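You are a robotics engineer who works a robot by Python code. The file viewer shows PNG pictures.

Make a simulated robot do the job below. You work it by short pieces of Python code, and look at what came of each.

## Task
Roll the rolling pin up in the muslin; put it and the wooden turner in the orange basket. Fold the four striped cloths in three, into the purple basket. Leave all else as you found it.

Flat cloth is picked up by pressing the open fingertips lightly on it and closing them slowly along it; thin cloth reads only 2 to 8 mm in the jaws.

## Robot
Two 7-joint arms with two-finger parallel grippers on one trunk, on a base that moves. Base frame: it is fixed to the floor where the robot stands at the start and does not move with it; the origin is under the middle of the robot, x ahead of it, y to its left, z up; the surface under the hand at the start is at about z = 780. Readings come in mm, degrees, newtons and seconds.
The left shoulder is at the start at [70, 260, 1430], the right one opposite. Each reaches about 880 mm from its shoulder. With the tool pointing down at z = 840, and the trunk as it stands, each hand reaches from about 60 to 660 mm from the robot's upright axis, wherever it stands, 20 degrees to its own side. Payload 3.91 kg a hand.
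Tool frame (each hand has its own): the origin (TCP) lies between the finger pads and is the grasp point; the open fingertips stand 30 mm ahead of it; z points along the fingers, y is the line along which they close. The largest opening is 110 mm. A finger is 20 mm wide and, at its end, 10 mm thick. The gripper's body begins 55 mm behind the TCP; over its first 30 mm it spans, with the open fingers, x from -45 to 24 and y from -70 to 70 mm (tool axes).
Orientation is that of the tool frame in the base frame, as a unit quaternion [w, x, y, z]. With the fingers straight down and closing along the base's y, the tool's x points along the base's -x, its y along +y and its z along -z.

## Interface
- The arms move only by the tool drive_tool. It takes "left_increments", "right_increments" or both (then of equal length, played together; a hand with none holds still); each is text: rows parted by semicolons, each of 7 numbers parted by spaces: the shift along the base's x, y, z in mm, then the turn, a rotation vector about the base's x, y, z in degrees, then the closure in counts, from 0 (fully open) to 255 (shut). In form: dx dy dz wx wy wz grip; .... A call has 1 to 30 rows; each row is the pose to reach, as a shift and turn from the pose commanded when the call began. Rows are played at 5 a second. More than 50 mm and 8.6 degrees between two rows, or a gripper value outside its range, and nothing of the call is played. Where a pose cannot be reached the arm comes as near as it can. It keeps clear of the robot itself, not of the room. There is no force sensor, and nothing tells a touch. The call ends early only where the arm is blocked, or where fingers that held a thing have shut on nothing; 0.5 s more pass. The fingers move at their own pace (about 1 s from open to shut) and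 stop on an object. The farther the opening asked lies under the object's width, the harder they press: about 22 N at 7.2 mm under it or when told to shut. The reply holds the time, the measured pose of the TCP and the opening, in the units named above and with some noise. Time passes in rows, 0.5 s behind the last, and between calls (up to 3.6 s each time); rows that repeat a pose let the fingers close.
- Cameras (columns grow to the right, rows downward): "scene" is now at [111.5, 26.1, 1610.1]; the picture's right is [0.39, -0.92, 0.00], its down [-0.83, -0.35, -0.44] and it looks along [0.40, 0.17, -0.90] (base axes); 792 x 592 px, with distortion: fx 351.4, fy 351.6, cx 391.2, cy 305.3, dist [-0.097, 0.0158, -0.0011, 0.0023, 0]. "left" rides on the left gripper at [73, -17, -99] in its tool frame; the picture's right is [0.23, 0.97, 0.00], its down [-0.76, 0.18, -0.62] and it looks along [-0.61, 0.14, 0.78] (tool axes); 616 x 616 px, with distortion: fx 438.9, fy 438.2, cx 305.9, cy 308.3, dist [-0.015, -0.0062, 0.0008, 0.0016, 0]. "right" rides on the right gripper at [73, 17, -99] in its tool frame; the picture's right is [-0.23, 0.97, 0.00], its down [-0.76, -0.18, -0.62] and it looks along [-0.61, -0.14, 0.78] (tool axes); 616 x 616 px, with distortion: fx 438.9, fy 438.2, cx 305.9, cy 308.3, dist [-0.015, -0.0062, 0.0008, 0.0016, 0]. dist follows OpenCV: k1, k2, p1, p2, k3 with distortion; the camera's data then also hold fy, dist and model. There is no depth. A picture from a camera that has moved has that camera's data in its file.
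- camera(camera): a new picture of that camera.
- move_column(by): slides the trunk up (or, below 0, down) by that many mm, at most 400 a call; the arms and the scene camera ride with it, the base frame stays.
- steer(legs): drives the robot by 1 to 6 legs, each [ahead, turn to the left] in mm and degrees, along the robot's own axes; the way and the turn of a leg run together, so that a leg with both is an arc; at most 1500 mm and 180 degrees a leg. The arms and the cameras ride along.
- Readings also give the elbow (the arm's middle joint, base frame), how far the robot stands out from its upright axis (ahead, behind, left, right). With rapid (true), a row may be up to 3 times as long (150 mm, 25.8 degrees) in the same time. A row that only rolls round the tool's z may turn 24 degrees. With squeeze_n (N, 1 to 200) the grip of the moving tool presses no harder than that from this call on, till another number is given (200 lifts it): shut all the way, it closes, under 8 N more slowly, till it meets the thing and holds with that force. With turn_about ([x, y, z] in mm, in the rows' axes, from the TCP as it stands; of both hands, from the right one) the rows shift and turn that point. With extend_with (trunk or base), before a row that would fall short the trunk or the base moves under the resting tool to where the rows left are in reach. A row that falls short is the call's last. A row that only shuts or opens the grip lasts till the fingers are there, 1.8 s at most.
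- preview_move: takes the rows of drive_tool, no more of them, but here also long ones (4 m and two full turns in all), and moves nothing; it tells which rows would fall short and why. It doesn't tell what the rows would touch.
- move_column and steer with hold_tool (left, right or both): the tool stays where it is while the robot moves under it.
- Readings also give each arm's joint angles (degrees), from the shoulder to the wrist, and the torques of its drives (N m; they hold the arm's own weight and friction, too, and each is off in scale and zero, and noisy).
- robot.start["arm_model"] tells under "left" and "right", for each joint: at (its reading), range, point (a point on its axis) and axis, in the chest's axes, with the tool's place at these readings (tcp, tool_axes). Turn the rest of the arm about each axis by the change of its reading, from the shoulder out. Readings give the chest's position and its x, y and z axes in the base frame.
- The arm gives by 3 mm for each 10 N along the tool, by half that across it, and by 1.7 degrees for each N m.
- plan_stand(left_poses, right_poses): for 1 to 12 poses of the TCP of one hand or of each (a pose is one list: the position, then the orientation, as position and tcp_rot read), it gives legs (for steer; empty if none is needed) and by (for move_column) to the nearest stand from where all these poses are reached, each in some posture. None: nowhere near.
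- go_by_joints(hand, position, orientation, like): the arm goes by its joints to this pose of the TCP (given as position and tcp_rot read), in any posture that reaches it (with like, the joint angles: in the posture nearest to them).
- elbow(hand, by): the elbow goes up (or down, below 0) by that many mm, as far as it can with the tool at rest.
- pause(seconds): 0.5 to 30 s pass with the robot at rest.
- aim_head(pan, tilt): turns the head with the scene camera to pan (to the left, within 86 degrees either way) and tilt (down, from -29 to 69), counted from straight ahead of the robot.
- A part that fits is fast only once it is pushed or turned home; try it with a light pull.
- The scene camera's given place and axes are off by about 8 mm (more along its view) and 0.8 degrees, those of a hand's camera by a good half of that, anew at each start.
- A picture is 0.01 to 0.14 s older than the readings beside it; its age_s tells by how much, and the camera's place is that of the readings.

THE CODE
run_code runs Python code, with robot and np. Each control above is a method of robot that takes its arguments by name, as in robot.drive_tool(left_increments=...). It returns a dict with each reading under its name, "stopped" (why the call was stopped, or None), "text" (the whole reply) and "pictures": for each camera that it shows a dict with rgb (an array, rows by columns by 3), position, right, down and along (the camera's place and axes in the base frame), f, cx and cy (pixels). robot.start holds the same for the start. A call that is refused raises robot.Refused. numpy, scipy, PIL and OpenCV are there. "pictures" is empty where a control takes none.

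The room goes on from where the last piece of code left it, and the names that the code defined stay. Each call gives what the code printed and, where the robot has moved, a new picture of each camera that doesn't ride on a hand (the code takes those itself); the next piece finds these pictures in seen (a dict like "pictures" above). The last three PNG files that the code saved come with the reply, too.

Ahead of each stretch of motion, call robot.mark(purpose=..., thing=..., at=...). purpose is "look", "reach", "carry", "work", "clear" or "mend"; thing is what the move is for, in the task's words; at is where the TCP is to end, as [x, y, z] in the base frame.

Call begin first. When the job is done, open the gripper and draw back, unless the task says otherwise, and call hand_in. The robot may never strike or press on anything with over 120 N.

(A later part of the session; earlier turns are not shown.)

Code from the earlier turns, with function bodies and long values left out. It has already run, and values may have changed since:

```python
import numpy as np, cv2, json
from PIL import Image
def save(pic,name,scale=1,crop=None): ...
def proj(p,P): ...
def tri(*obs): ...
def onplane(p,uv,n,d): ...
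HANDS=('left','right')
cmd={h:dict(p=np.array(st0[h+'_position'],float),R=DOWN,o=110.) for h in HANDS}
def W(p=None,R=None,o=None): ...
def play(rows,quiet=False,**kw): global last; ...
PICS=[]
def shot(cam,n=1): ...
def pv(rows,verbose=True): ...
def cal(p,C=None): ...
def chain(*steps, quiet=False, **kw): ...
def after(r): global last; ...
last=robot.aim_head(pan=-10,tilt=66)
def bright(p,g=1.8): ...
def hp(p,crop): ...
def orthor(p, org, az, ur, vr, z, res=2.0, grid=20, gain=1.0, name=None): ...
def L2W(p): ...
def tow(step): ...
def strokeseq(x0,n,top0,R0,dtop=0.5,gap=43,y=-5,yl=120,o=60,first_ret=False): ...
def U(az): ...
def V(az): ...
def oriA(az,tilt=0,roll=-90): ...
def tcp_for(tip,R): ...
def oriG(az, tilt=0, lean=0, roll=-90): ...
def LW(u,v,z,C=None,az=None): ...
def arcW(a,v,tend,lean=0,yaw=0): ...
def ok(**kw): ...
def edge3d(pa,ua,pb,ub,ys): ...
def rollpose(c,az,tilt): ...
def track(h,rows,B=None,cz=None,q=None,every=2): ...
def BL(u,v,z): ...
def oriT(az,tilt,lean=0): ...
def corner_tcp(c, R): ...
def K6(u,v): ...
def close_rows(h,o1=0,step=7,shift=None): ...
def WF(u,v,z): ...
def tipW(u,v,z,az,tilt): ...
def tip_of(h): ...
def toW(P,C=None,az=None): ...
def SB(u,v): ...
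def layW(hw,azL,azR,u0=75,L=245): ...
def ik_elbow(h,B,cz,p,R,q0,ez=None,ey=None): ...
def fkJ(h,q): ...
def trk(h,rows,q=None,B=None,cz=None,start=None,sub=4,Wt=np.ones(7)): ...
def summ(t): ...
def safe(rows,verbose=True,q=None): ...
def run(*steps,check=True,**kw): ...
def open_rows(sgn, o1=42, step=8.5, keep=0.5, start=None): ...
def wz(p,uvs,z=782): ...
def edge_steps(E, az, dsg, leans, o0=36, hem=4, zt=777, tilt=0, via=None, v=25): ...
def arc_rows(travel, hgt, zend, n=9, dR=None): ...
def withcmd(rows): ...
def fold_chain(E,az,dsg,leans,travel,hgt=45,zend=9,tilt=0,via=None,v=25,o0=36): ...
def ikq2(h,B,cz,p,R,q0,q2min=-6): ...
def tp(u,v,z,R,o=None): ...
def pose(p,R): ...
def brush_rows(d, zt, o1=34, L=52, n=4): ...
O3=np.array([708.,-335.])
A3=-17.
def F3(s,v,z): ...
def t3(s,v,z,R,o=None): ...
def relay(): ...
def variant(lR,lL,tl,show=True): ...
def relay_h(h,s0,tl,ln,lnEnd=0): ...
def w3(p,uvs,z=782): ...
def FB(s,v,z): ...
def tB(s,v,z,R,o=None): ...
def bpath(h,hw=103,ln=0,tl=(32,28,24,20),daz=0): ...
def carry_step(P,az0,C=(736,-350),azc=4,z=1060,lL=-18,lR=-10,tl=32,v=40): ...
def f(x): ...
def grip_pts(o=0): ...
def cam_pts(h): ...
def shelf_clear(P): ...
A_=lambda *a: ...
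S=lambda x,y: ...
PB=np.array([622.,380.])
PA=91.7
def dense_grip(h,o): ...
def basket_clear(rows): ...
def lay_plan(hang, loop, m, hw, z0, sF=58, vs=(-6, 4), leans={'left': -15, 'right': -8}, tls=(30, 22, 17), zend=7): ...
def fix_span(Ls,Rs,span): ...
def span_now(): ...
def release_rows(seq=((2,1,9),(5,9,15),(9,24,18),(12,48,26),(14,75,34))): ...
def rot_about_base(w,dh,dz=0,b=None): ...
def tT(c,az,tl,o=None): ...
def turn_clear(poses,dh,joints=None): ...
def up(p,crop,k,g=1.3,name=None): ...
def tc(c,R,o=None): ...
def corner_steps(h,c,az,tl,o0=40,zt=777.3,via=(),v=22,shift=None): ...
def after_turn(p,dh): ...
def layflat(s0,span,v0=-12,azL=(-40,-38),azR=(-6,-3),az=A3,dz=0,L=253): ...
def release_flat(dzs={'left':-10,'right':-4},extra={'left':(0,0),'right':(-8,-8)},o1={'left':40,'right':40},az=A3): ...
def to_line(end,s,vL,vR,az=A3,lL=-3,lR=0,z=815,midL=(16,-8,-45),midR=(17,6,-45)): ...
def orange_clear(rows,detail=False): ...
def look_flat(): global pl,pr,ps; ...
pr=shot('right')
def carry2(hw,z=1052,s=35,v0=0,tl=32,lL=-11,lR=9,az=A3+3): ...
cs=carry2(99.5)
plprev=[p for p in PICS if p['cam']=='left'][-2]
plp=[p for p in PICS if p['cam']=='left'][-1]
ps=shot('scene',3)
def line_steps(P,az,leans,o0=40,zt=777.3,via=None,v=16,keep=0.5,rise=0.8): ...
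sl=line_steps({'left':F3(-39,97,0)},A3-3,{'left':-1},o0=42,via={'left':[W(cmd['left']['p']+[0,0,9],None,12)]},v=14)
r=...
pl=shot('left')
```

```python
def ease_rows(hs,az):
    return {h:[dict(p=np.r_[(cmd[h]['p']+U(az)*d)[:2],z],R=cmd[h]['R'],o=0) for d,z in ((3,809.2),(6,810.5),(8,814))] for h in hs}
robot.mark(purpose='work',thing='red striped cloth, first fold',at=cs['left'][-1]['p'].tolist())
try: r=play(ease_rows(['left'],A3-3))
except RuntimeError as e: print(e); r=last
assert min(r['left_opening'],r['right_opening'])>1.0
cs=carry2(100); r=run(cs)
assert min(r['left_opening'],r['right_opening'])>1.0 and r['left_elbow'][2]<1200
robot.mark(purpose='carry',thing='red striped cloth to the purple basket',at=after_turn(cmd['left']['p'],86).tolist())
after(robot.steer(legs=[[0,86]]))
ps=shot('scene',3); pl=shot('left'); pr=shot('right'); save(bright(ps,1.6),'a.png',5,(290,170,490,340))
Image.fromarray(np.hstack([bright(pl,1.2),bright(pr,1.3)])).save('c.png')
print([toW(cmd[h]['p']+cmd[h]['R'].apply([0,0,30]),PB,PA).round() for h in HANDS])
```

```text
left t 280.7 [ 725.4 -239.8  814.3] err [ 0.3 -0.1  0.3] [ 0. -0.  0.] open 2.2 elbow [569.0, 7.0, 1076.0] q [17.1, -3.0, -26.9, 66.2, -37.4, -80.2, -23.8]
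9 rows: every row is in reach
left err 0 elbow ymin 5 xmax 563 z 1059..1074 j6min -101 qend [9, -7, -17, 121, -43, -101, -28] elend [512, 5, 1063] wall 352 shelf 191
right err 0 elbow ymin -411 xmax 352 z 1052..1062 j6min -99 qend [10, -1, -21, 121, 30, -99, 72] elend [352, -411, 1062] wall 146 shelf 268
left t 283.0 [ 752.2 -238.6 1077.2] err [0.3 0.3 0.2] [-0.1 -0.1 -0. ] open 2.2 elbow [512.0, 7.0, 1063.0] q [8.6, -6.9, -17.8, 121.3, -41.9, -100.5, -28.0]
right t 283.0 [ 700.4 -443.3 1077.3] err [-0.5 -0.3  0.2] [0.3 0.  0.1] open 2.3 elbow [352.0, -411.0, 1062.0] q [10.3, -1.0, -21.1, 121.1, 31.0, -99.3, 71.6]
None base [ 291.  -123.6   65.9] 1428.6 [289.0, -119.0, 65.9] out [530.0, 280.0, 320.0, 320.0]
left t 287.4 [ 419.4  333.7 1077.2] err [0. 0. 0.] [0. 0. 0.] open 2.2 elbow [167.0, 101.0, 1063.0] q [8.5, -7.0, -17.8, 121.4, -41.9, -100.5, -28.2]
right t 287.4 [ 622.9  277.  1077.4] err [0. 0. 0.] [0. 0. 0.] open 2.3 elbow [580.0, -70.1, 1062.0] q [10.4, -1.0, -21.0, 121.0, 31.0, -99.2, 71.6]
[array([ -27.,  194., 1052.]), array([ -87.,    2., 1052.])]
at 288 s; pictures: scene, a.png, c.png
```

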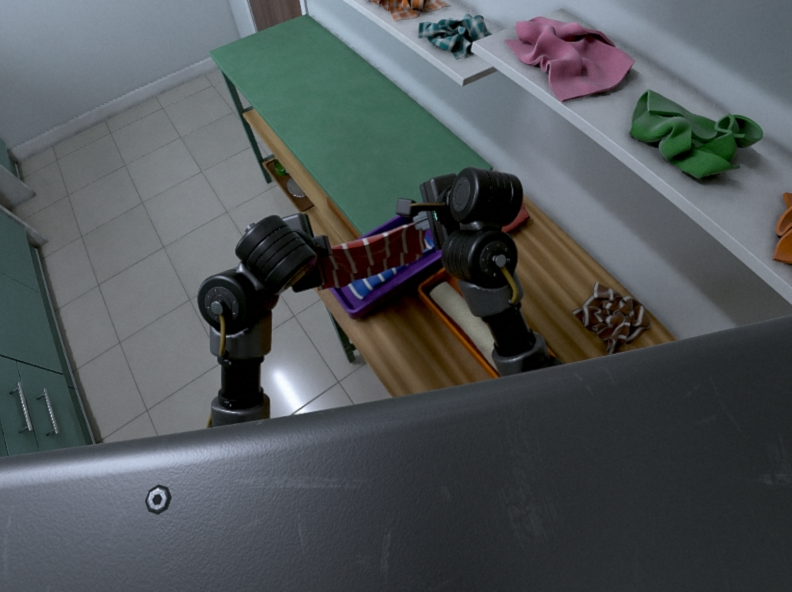

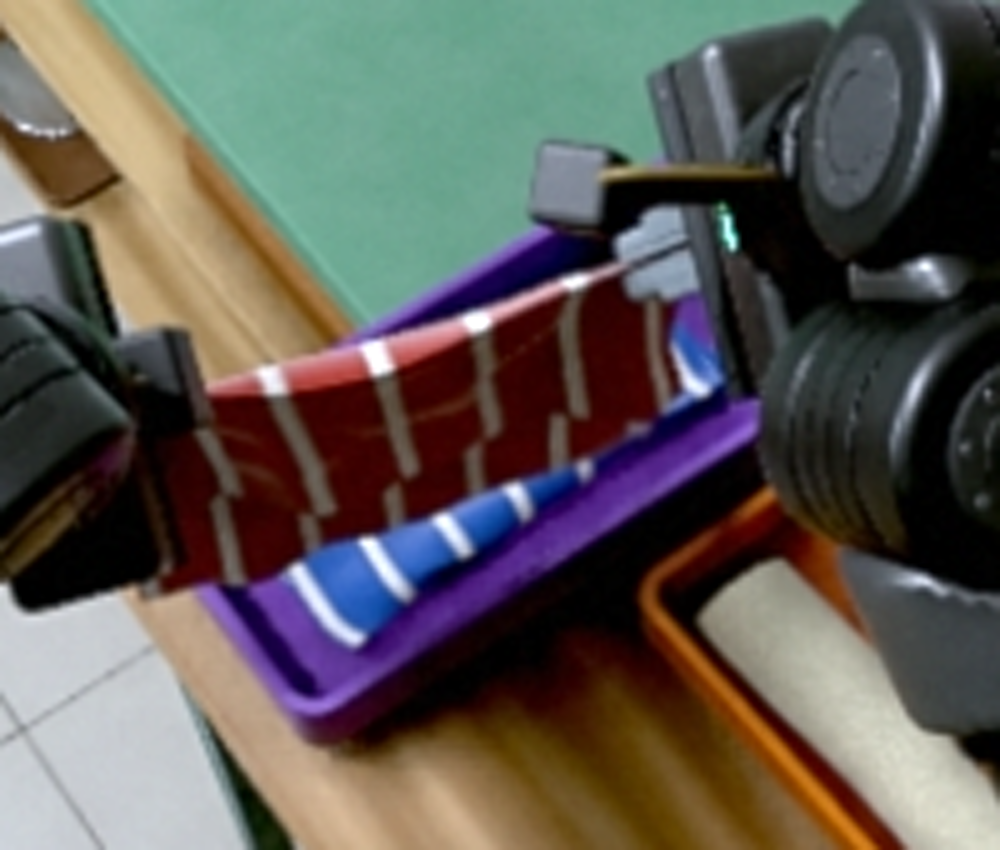

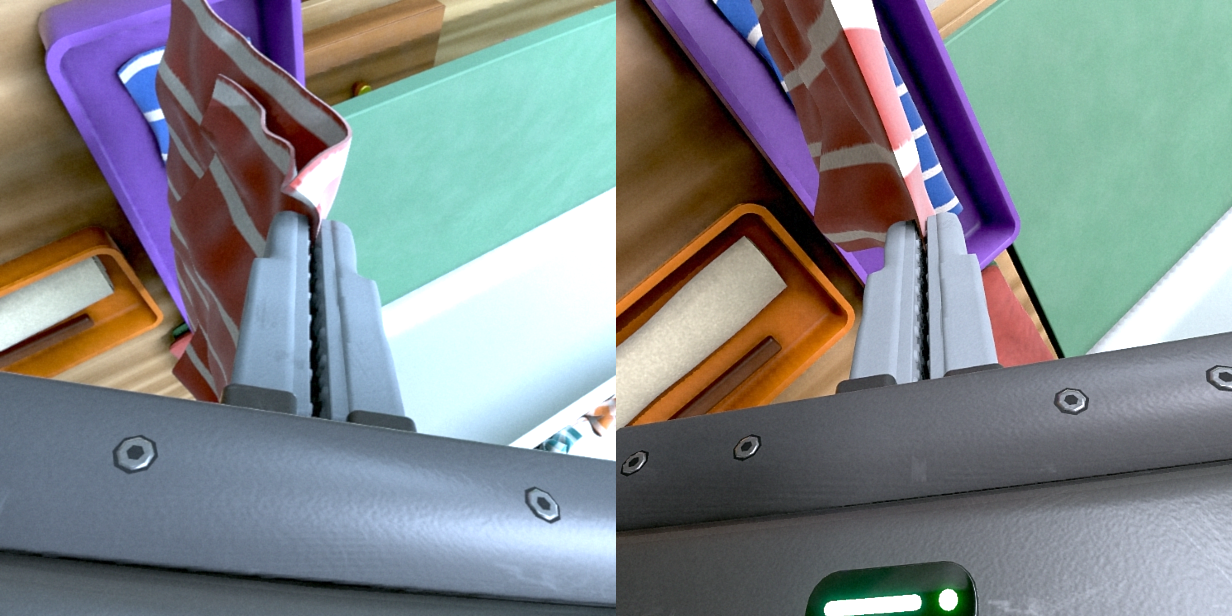

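```python
L_,R_,S_=cal(pl),cal(pr),cal(ps)
S=lambda x,y:A_(290+x/5,170+y/5)
up(pl,(140,0,360,420),2.3,1.5,'a.png'); up(pr,(120,0,340,270),3.5,1.8,'b.png')
tL,tR=[cmd[h]['p']+cmd[h]['R'].apply([0,0,30]) for h in HANDS]; e=(tL-tR)/np.linalg.norm(tL-tR); n=np.array([e[1],-e[0],0]); print(n)
def hangc(X): X=np.array(X)-(tL+tR)/2; return [round(float(X@n)),round(float(X@e)),round(float(X[2]))]
for nm,pts in (('long',[(236,583),(315,548),(397,521),(475,490),(557,467),(637,432)]),('flap',[(235,495),(325,512),(410,475),(490,435),(580,415),(668,410)])):
    print(nm,[hangc(onplane(S_,S(*p),n,n@tL+6)[0]) for p in pts])
print('long s6',hangc(tri((S_,S(236,583)),(L_,A_(160,68)))[0]),tri((S_,S(236,583)),(L_,A_(160,68)))[1])
print('flap s6',hangc(tri((S_,S(235,495)),(L_,A_(211,163)))[0]),tri((S_,S(235,495)),(L_,A_(211,163)))[1])
print('flap s2',hangc(tri((S_,S(580,415)),(R_,A_(206,163)))[0]),tri((S_,S(580,415)),(R_,A_(206,163)))[1])
print('long s2',hangc(tri((S_,S(557,467)),(R_,A_(192,148)))[0]),tri((S_,S(557,467)),(R_,A_(192,148)))[1])
```

```text
[0.26817165 0.96337115 0.        ]
long [[6, 81, -163], [6, 42, -152], [6, 3, -150], [6, -35, -143], [6, -74, -144], [6, -112, -134]]
flap [[6, 70, -89], [6, 34, -124], [6, -5, -114], [6, -42, -100], [6, -84, -106], [6, -126, -123]]
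long s6 [5, 81, -161] [0.4, 0.4]
flap s6 [6, 70, -89] [0.4, 0.4]
flap s2 [-2, -79, -92] [1.2, 1.2]
long s2 [10, -75, -151] [0.1, 0.1]
at 288 s; pictures: a.png, b.png
```

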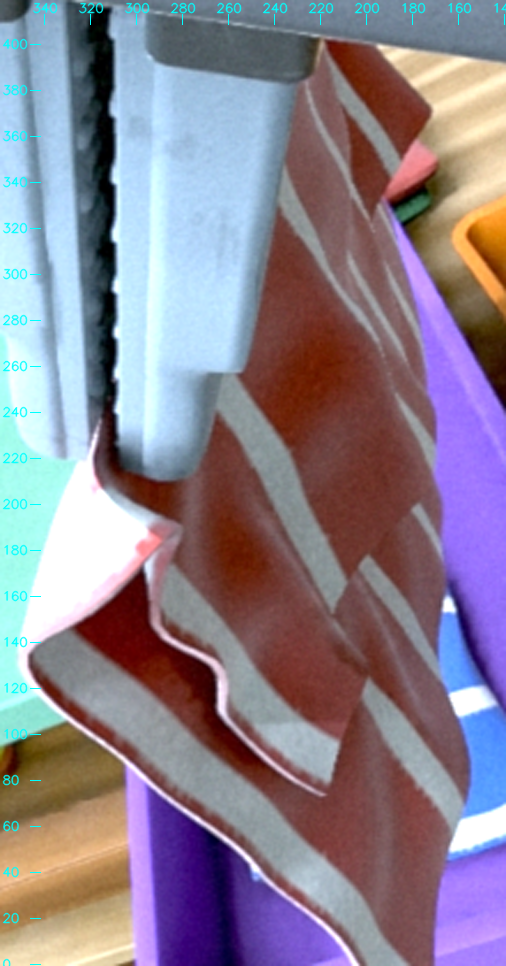

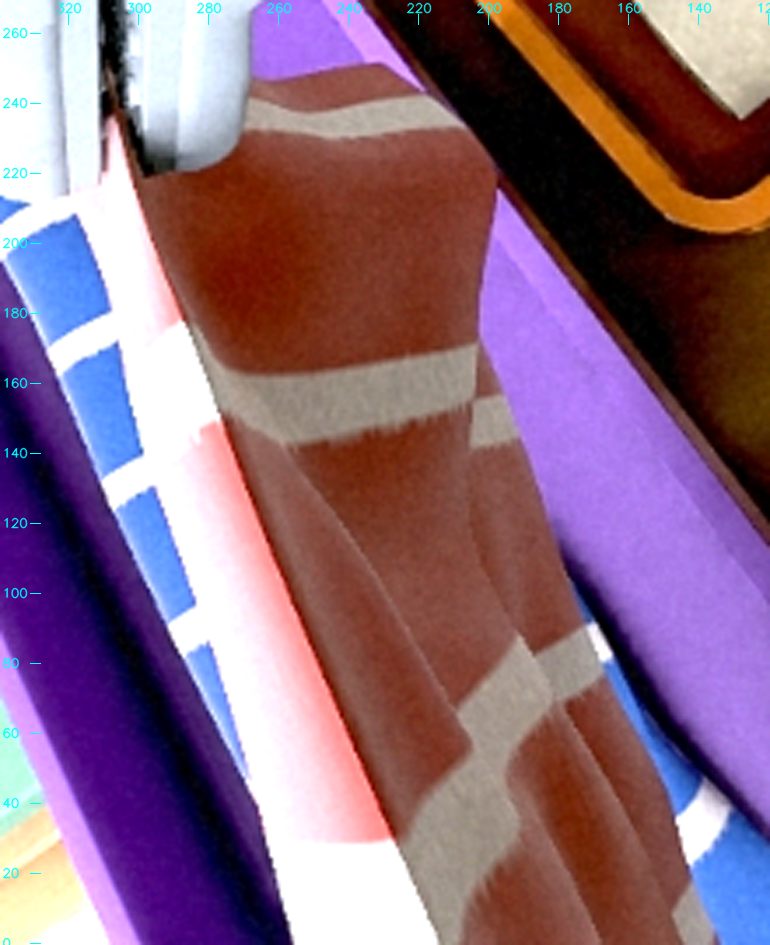

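```python
pl=shot('left',4); pr=shot('right',4); ps=shot('scene',4); L_,R_,S_=cal(pl),cal(pr),cal(ps)
up(pl,(150,180,250,410),4.3,2.0,'a.png'); up(pr,(125,0,265,260),3.8,2.2,'b.png'); save(bright(ps,2.2),'c.png',9,(315,215,435,300))
```

```text
at 288 s; pictures: a.png, b.png, c.png
```

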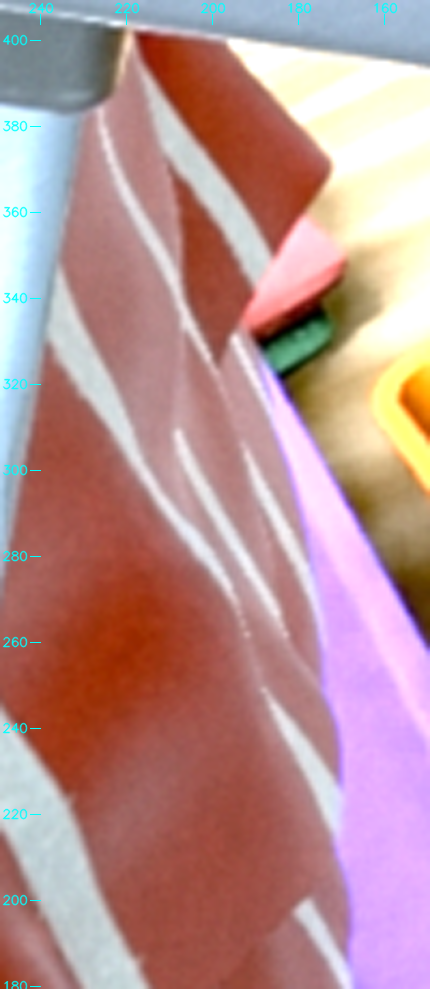

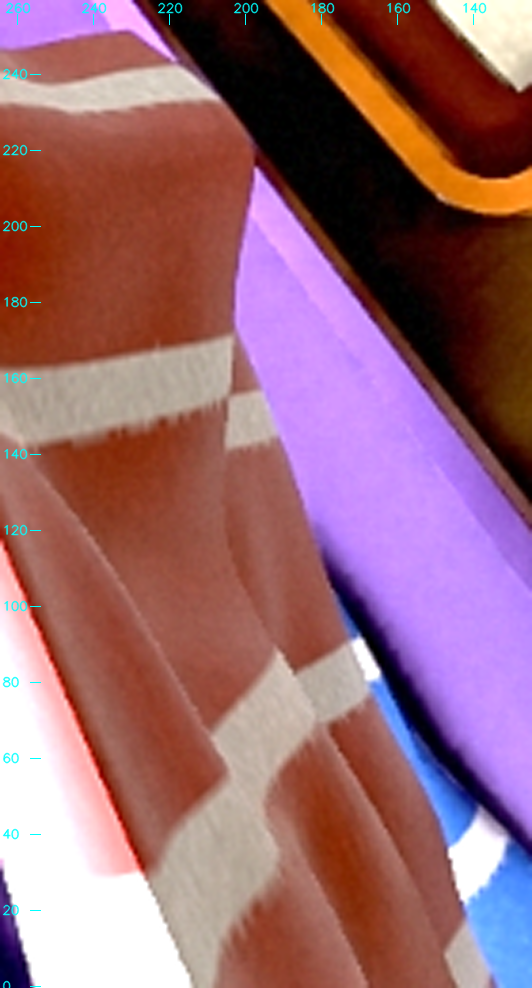

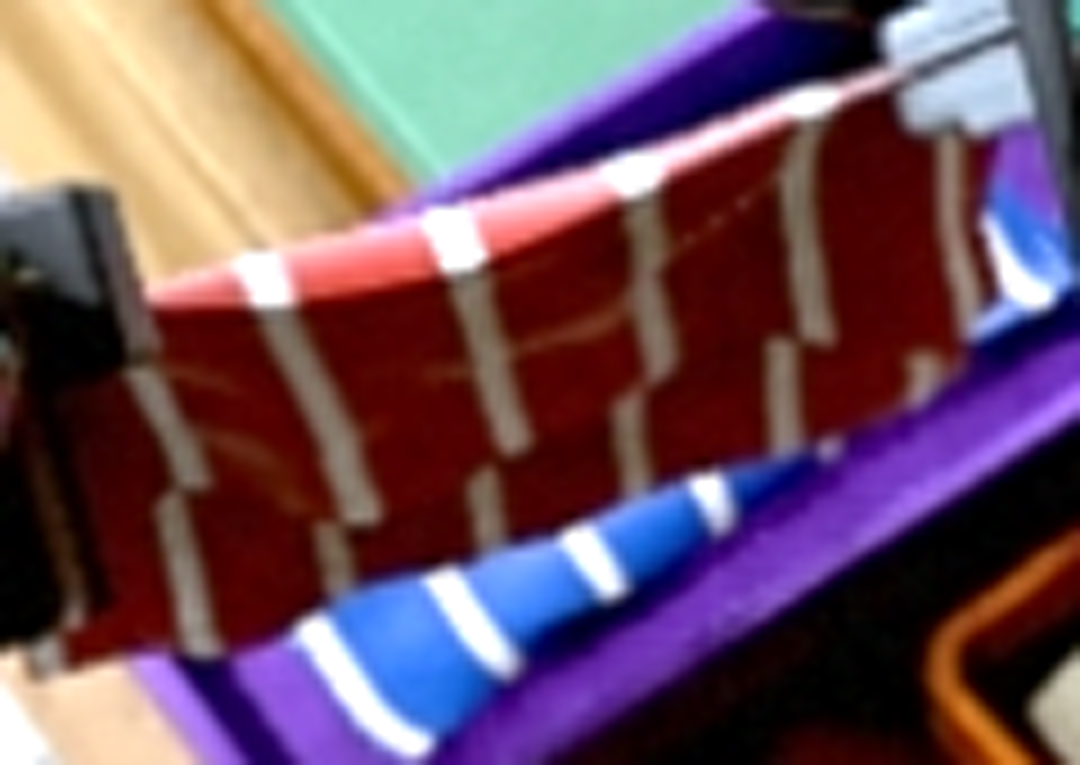

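```python
for nm,l,r in (('long s2',(175,265),(192,150)),('long s3',(170,219),(170,84)),('long s4',(168,178),(140,12)),('long s2 alt',(186,318),(192,150)),('flap corner',(173,371),(232,251)),('flap s1',(187,347),(212,239)),('flap s2',(199,324),(204,163))):
    X,e_=tri((L_,A_(*l)),(R_,A_(*r))); print(nm,hangc(X),e_,proj(S_,X).round(1), ((proj(S_,X)-[315,215])*9).round())
```

```text
long s2 [14, -78, -168] [0.2, 0.2] [[401.9 265.4]] [[782. 453.]]
long s3 [15, -39, -178] [1.2, 1.2] [[385.8 271.8]] [[637. 511.]]
long s4 [12, 1, -175] [0.2, 0.2] [[370.1 277. ]] [[496. 558.]]
long s2 alt [0, -72, -109] [1.7, 1.7] [[401.8 257.5]] [[781. 382.]]
flap corner [-6, -128, -101] [5.0, 5.0] [[427.1 250.6]] [[1009.  321.]]
flap s1 [0, -122, -117] [5.7, 5.7] [[423.  253.1]] [[972. 343.]]
flap s2 [6, -79, -106] [4.6, 4.6] [[404.1 253.6]] [[802. 348.]]
at 288 s; pictures: none, as the robot has not moved
```

```python
def lay_plan(hang,loop,m,hw,z0,sF=50,vs=(0,0),leans={'left':-16,'right':-6},tls=(32,24,18),zend=812,off=13,z0e=None):
    a,b_={},{}; z0e=z0 if z0e is None else z0e
    for h,sg in (('left',1),('right',-1)):
        h2=m[h]-loop[h]+2; bl=hang[h]-h2; se=sF-bl; R=lambda t: oriG(PA,t,leans[h]); v=lambda k: sg*hw+vs[k]
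        a[h]=[tB(se-off-12,v(0),z0e+hang[h]+16,R(tls[0]))]
        sE=sF-h2+1
        b_[h]=[tB(se-off+2,v(0),z0e+hang[h]-2,R(tls[0])),tB(se-off+28,v(0),z0+hang[h]-22,R(tls[0]-2)),tB(sF-6,v(1),z0+h2,R(tls[1])),
               tB(sF-26,v(1),z0+h2-8,R(tls[1])),tB(sF-h2*0.64,v(1),(z0+h2)*0.5+zend*0.5,R(tls[2]+2)),tB(sE,v(1),zend,R(tls[2]))]
    return a,b_
SP=span_now()-0.5; print(SP)
a,b_=lay_plan({'left':174,'right':172},{'left':19,'right':19},{'left':100,'right':100},SP/2,797,z0e=794,vs=(2,2))
app=dict(left=[tB(-50,125,1042,oriG(PA-6,33,-14))]+a['left'],right=[tB(-68,-74,1042,oriG(PA-6,33,0))]+a['right'],v=30)
fix_span(app['left'],app['right'],SP); fix_span(b_['left'],b_['right'],SP)
ph1=dict(left=b_['left'][:3],right=b_['right'][:3],v=20,smooth=False); ph2=dict(left=b_['left'][3:],right=b_['right'][3:],v=18,smooth=False)
rw=chain(app,ph1,ph2,dry=True); safe(rw); print(basket_clear(rw))
for h in HANDS: print([toW(w['p']+w['R'].apply([0,0,30]),PB,PA).round().tolist() for w in app[h]+b_[h]]); print([x['q'][[1,4,5]].round().astype(int).tolist() for x in trk(h,rw[h])[::2]])
```

```text
201.92623049519372
22 rows: right hand would fall short: row 5, 6, 7, 8, 9, 10, 11, 12, 13, 14, 15, 16, 17, 18, 19, 20, 21, 22 (row 5: the arm would meet the robot's body; short by 11.0 mm and 1.0 degrees; another posture of the arm reaches the last pose; with extend_with the robot looks for a place from which the rows are in reach)
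left err 0 elbow ymin 117 xmax 179 z 1065..1149 j6min -102 qend [35, 4, -71, 65, -27, -56, 29] elend [179, 250, 1123] wall 724 shelf 403
right err 0 elbow ymin -63 xmax 578 z 1064..1129 j6min -99 qend [23, -12, 8, 60, 22, -61, 39] elend [557, 23, 1099] wall 532 shelf 164
{'left': np.float64(19.3), 'right': np.float64(19.8)}
[[-50.0, 125.0, 1042.0], [-66.0, 103.0, 984.0], [-52.0, 103.0, 966.0], [-26.0, 103.0, 949.0], [44.0, 103.0, 880.0], [24.0, 103.0, 872.0], [-3.0, 103.0, 846.0], [-32.0, 103.0, 812.0]]
[[-5, -43, -101], [-2, -44, -102], [2, -42, -96], [3, -40, -92], [5, -39, -84], [7, -37, -75], [7, -35, -67], [7, -33, -60], [6, -31, -62], [5, -31, -59], [4, -28, -57]]
[[-68.0, -74.0, 1042.0], [-64.0, -99.0, 982.0], [-50.0, -99.0, 964.0], [-24.0, -99.0, 947.0], [44.0, -99.0, 880.0], [24.0, -99.0, 872.0], [-3.0, -99.0, 846.0], [-32.0, -99.0, 812.0]]
[[-2, 31, -99], [-6, 31, -97], [-11, 28, -87], [-13, 25, -82], [-14, 25, -77], [-14, 25, -72], [-15, 24, -66], [-14, 22, -61], [-14, 22, -63], [-13, 24, -63], [-12, 22, -61]]
at 288 s; pictures: scene
```

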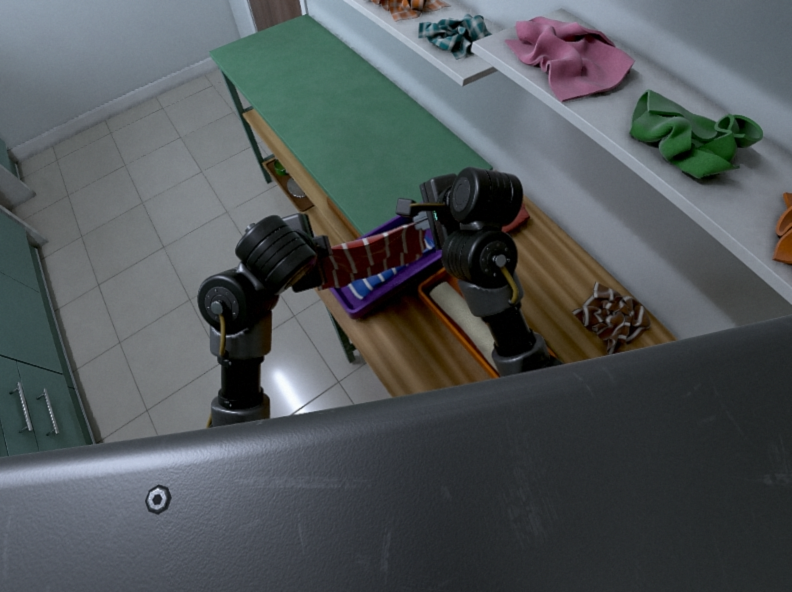

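```python
for lr in (-10,-12,-14):
    a,b_=lay_plan({'left':174,'right':172},{'left':19,'right':19},{'left':100,'right':100},SP/2,797,z0e=794,vs=(2,2),leans={'left':-16,'right':lr})
    app=dict(left=[tB(-50,125,1042,oriG(PA-6,33,-14))]+a['left'],right=[tB(-68,-74,1042,oriG(PA-6,33,lr+5))]+a['right'],v=30)
    fix_span(app['left'],app['right'],SP); fix_span(b_['left'],b_['right'],SP)
    ph1=dict(left=b_['left'][:3],right=b_['right'][:3],v=20,smooth=False); ph2=dict(left=b_['left'][3:],right=b_['right'][3:],v=18,smooth=False)
    rw=chain(app,ph1,ph2,dry=True)
    if pv(rw,False): break
print(lr,safe(rw),basket_clear(rw))
robot.mark(purpose='carry',thing='red striped cloth into the purple basket',at=app['left'][-1]['p'].tolist())
run(app)
def look_basket(z=800):
    global ps,pl,pr
    ps=shot('scene',3); pl=shot('left'); pr=shot('right'); orthor(ps,PB,PA,(-100,100),(-190,190),z,3,20,1.8,'b.png')
    Image.fromarray(np.hstack([bright(pl,1.2),bright(pr,1.3)])).save('c.png')
    a=orthor(pl,PB,PA,(-85,85),(-20,170),z,3.4,20,1.0); c=orthor(pr,PB,PA,(-85,85),(-175,-20),z,3.4,20,1.2)
    Image.fromarray(np.hstack([a,c])).save('a.png')
look_basket()
```

```text
22 rows: every row is in reach
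left err 0 elbow ymin 117 xmax 179 z 1065..1149 j6min -102 qend [35, 4, -71, 65, -27, -56, 29] elend [179, 250, 1123] wall 724 shelf 403
right err 0 elbow ymin -65 xmax 605 z 1064..1119 j6min -99 qend [21, -8, -2, 61, 20, -61, 51] elend [572, 6, 1091] wall 529 shelf 180
-10 True {'left': np.float64(19.3), 'right': np.float64(19.8)}
6 rows: every row is in reach
left err 0 elbow ymin 117 xmax 178 z 1065..1109 j6min -102 qend [30, 3, -59, 99, -41, -94, 32] elend [174, 229, 1109] wall 724 shelf 403
right err 0 elbow ymin -65 xmax 605 z 1064..1069 j6min -99 qend [11, -6, -5, 104, 23, -82, 47] elend [559, -56, 1065] wall 529 shelf 180
left t 290.4 [ 513.3  295.6 1008.7] err [-0.2  0.1  0.2] [ 0.1 -0.   0. ] open 2.2 elbow [165.0, 236.0, 1110.0] q [31.1, 4.4, -64.3, 100.2, -25.8, -93.3, 21.7]
right t 290.4 [ 718.   302.9 1007.3] err [ 0.2 -0.3  0.2] [ 0.  -0.1 -0.3] open 2.3 elbow [560.0, -57.0, 1065.0] q [10.9, -5.9, -5.0, 104.5, 24.2, -81.6, 46.9]
at 291 s; pictures: scene, b.png, c.png, a.png
```

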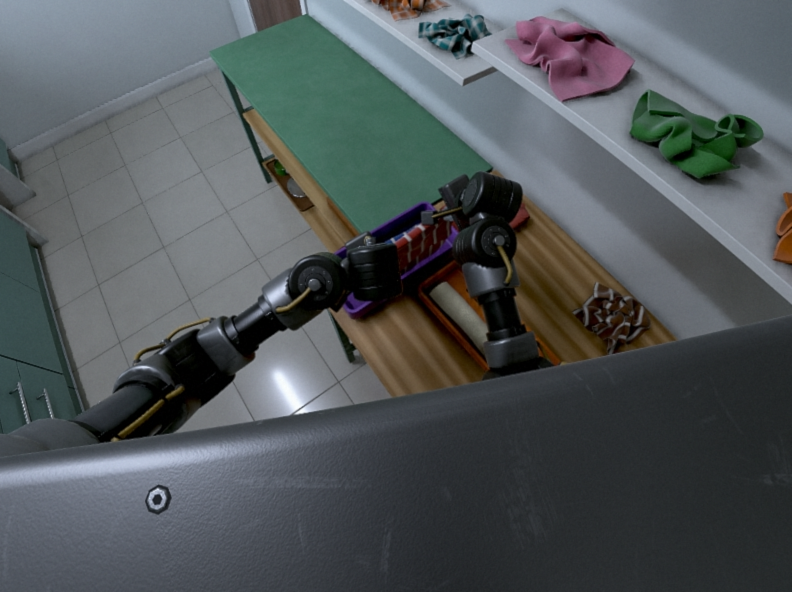

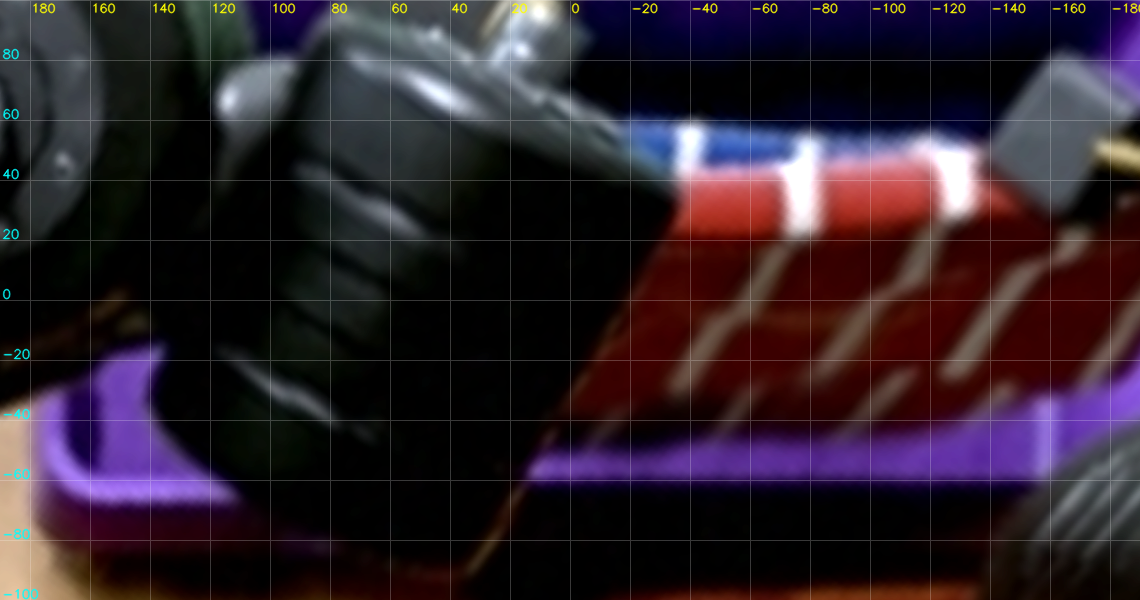

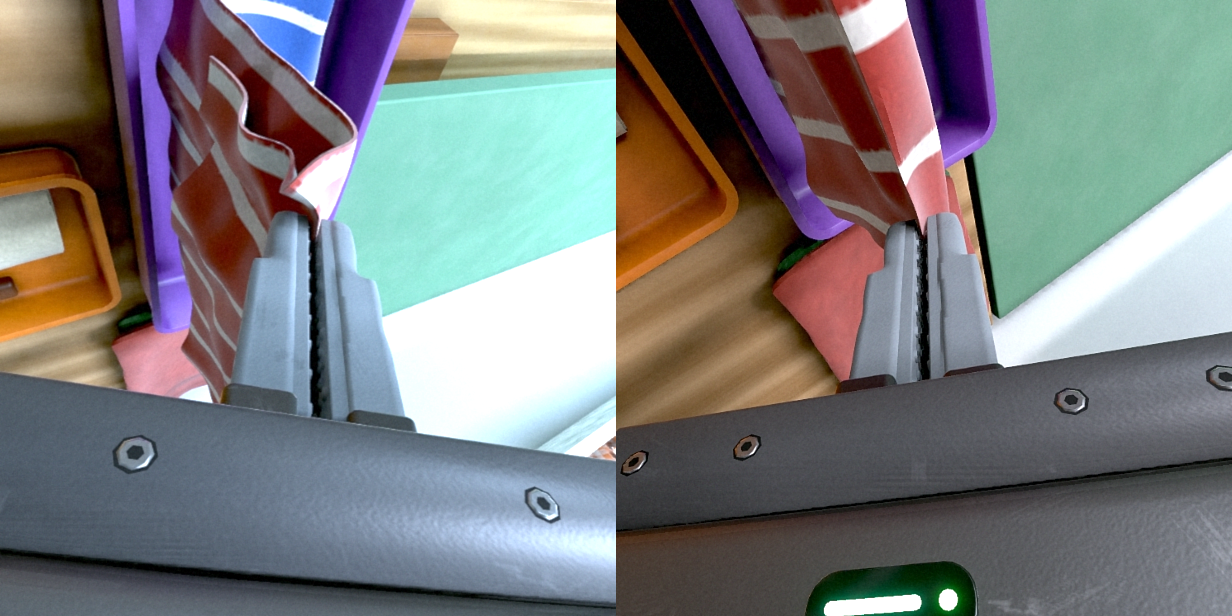

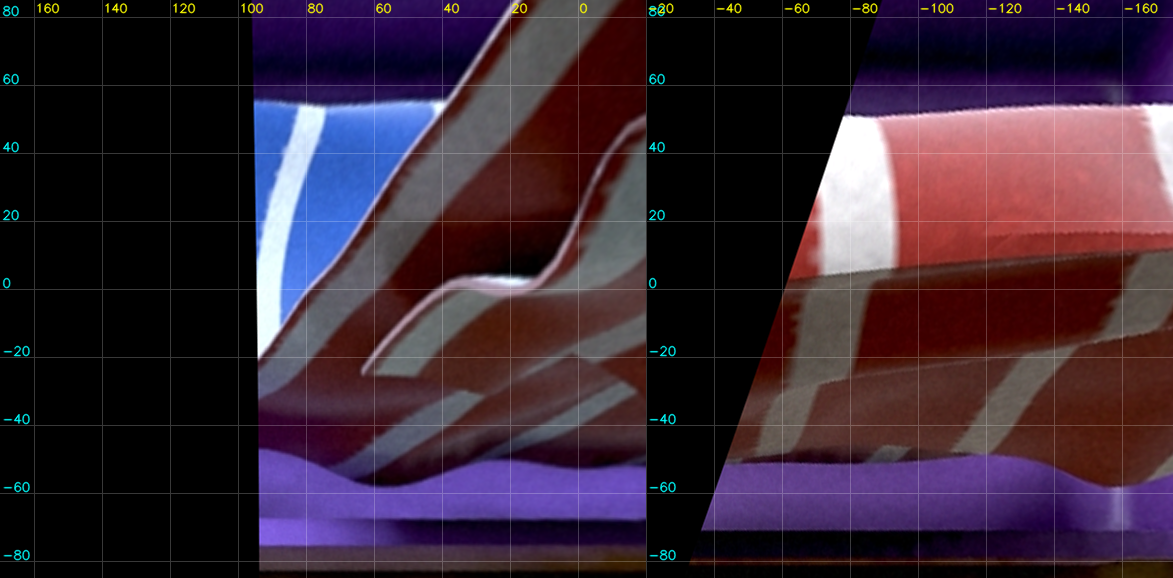

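```python
robot.mark(purpose='work',thing='red striped cloth, lay the bottom third',at=b_['left'][2]['p'].tolist())
run(ph1); look_basket(800)
```

```text
9 rows: every row is in reach
left err 0 elbow ymin 239 xmax 169 z 1112..1130 j6min -92 qend [36, 5, -58, 71, -27, -64, 16] elend [169, 264, 1130] wall 800 shelf 404
right err 0 elbow ymin -52 xmax 576 z 1066..1119 j6min -80 qend [29, -11, -2, 59, 20, -61, 52] elend [576, 53, 1119] wall 543 shelf 183
left t 293.6 [510.4 408.3 906.6] err [ 0.3 -0.7  0.3] [ 0.  -0.1 -0.1] open 2.2 elbow [168.0, 263.0, 1129.0] q [35.4, 5.5, -58.1, 71.1, -26.2, -63.8, 15.9]
right t 293.6 [714.5 414.3 907.7] err [-0.  -0.4  0.7] [ 0.2 -0.  -0.3] open 2.3 elbow [574.0, 52.0, 1118.0] q [28.8, -11.0, -2.1, 59.5, 20.9, -61.0, 51.0]
at 294 s; pictures: scene, b.png, c.png, a.png
```

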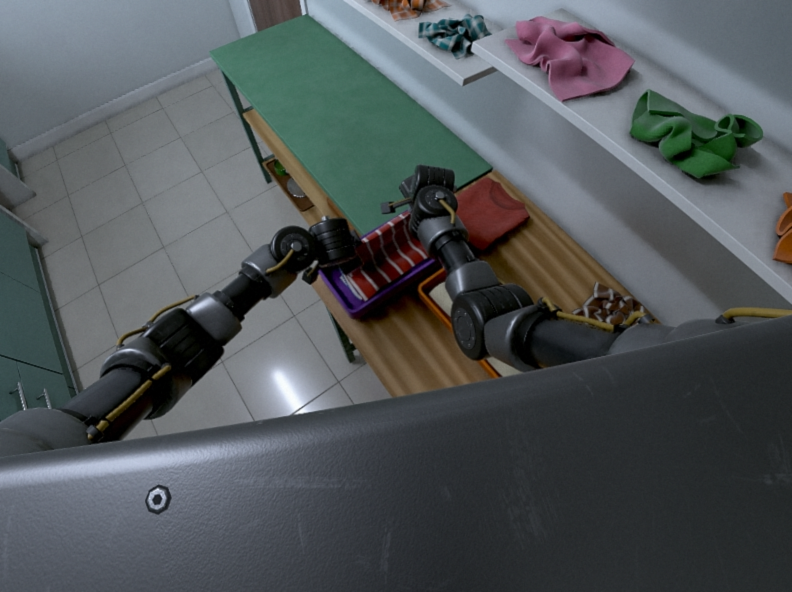

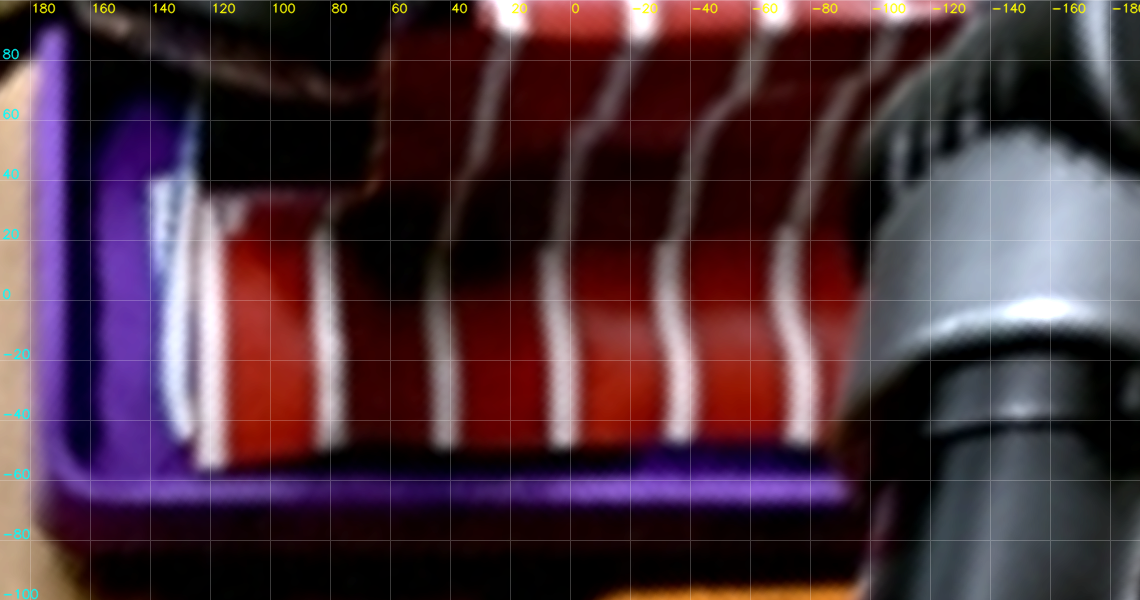

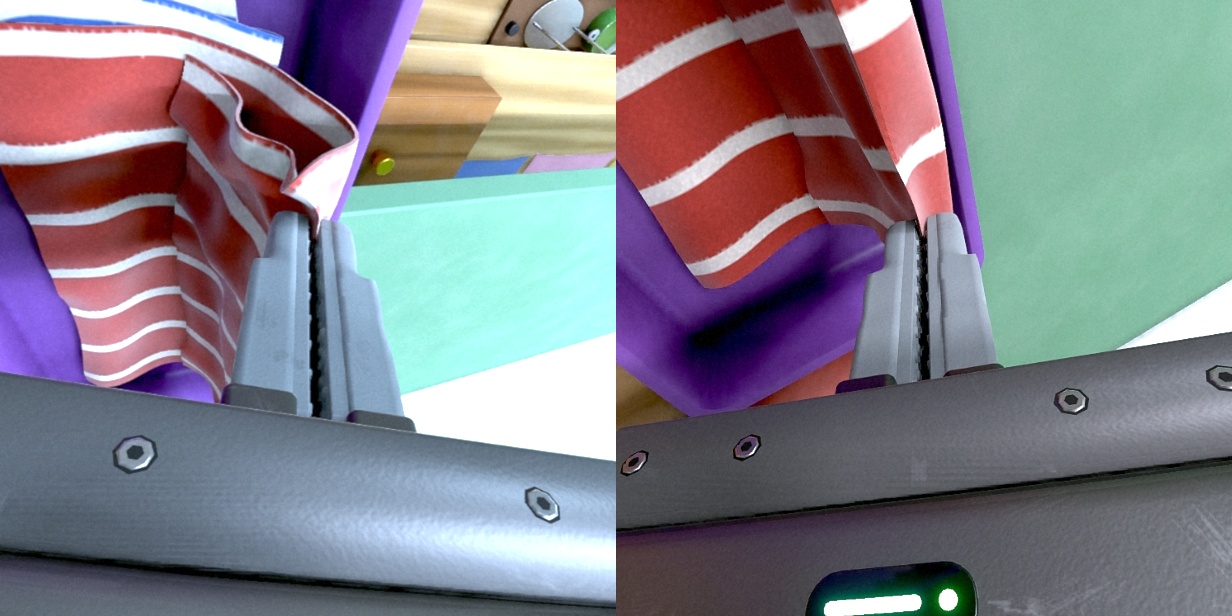

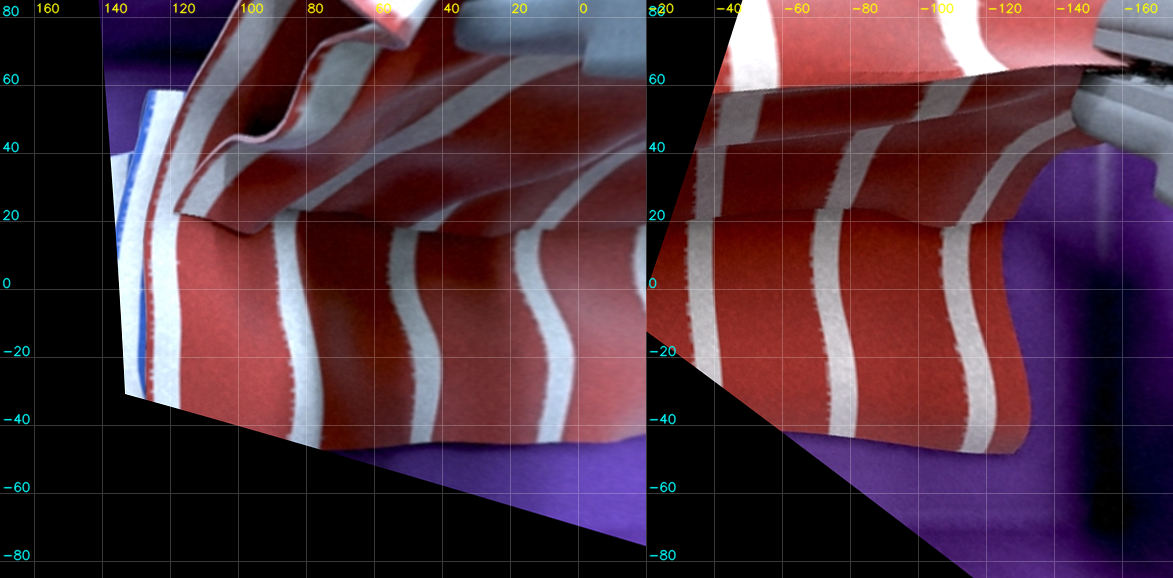

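```python
pl=shot('left',3); pr=shot('right',3); L_,R_=cal(pl),cal(pr)
up(pl,(40,170,260,400),4,1.7,'a.png'); up(pr,(0,0,300,300),3,1.8,'b.png')
```

```text
at 294 s; pictures: a.png, b.png
```

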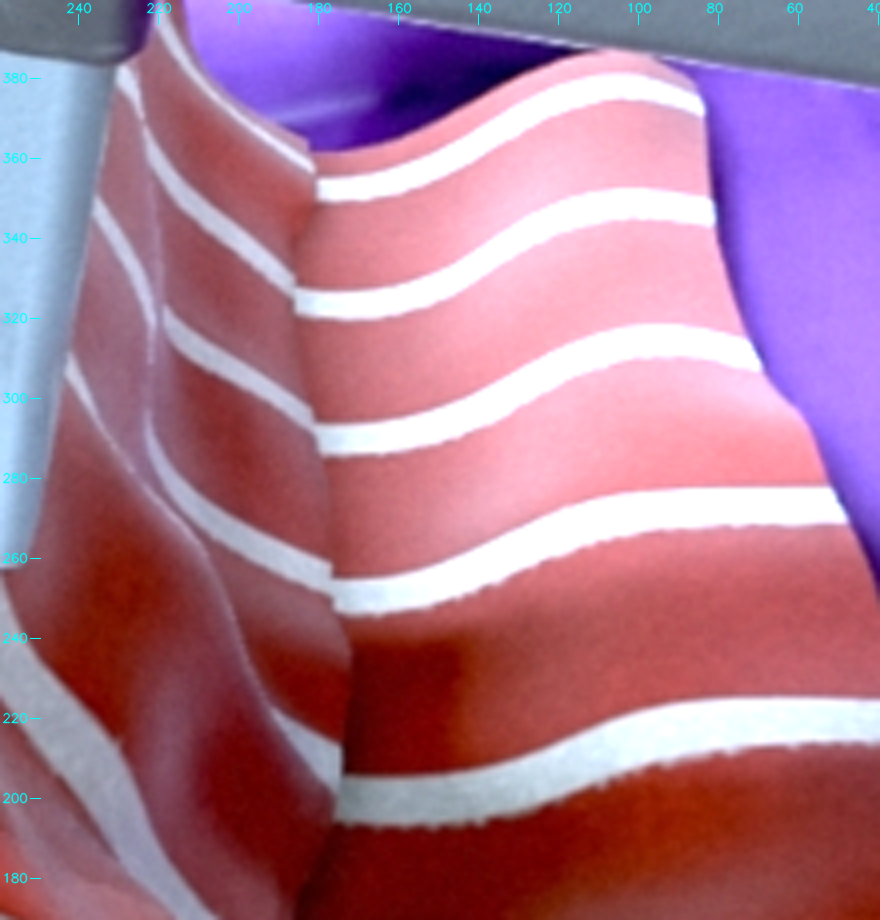

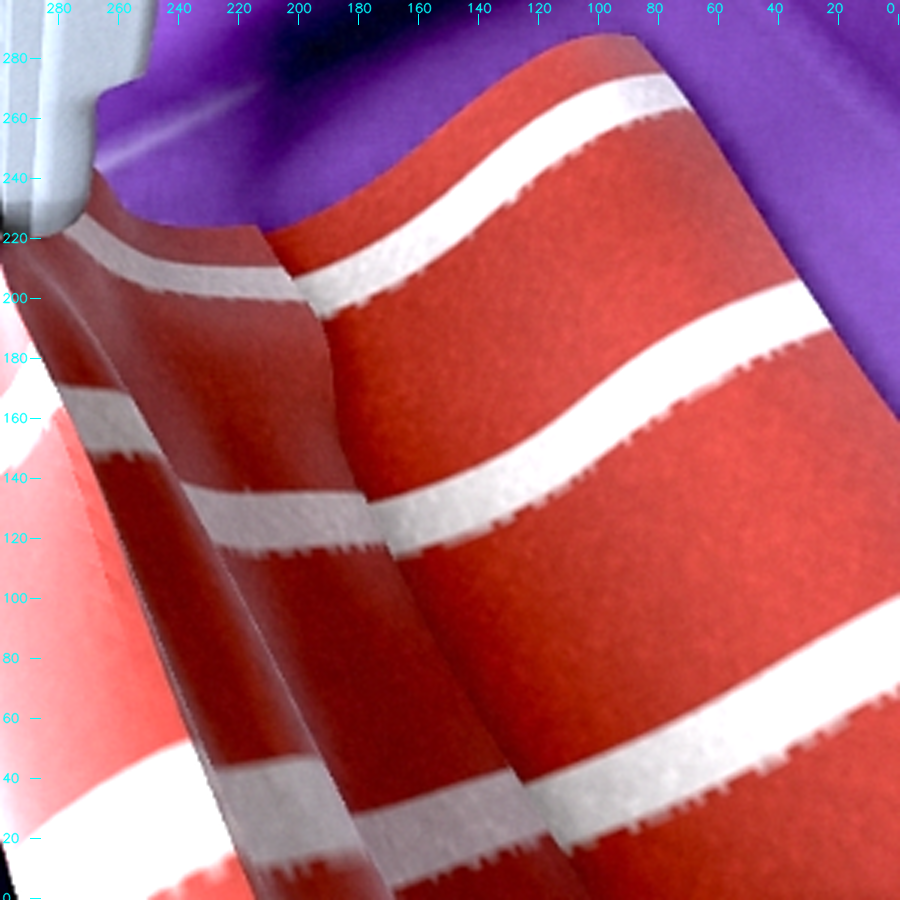

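```python
def triB(l,r): X,e_=tri((L_,A_(*l)),(R_,A_(*r))); return toW(X,PB,PA).round().tolist(),e_
for nm,l,r in (('flap s1',(181,358),(201,203)),('flap s2',(186,328),(175,127)),('flap s3',(181,295),(123,32)),('flap corner',(183,365),(214,224)),('edge s1',(84,373),(73,269)),('edge s2',(81,346),(27,198)),('bottom s2',(184,324),(172,123))): print(nm,triB(l,r))
```

```text
flap s1 ([19.0, -115.0, 798.0], [0.4, 0.4])
flap s2 ([24.0, -78.0, 794.0], [0.3, 0.3])
flap s3 ([21.0, -39.0, 792.0], [0.4, 0.4])
flap corner ([21.0, -129.0, 797.0], [0.2, 0.2])
edge s1 ([-51.0, -121.0, 791.0], [0.2, 0.2])
edge s2 ([-46.0, -80.0, 791.0], [0.2, 0.2])
bottom s2 ([24.0, -78.0, 791.0], [0.5, 0.5])
at 294 s; pictures: none, as the robot has not moved
```

```python
def both(s,z,t,lean={'left':-16,'right':-10},v0=2,ds={'left':0,'right':0},dz={'left':0,'right':0}):
    return {h:tB(s+ds[h],sg*SP/2+v0,z+dz[h],oriG(PA,t,lean[h])) for h,sg in (('left',1),('right',-1))}
def path(*ws,**kw): return dict(left=[w['left'] for w in ws],right=[w['right'] for w in ws],**kw)
ov=path(both(84,879,27),v=16)
rw=chain(ov,dry=True); print(basket_clear(rw))
robot.mark(purpose='work',thing='red striped cloth, lay the bottom third',at=ov['left'][-1]['p'].tolist())
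run(ov); look_basket(792)
```

```text
4 rows: every row is in reach
{'left': np.float64(35.8), 'right': np.float64(36.8)}
4 rows: every row is in reach
left err 0 elbow ymin 266 xmax 174 z 1131..1143 j6min -63 qend [39, 6, -61, 65, -23, -59, 14] elend [174, 280, 1143] wall 873 shelf 426
right err 0 elbow ymin 58 xmax 582 z 1122..1145 j6min -60 qend [35, -12, 1, 47, 17, -52, 54] elend [582, 85, 1145] wall 653 shelf 222
left t 295.1 [509.  447.6 905. ] err [0.3 0.  0.3] [ 0.1 -0.1 -0.1] open 2.2 elbow [174.0, 279.0, 1143.0] q [38.9, 5.8, -60.7, 65.1, -22.6, -59.0, 13.4]
right t 295.1 [713.2 452.9 905.7] err [-0.4 -0.4  0.4] [ 0.1  0.1 -0.2] open 2.3 elbow [581.0, 84.0, 1144.0] q [35.1, -12.4, 1.4, 47.4, 17.0, -52.4, 53.7]
at 295 s; pictures: scene, b.png, c.png, a.png
```

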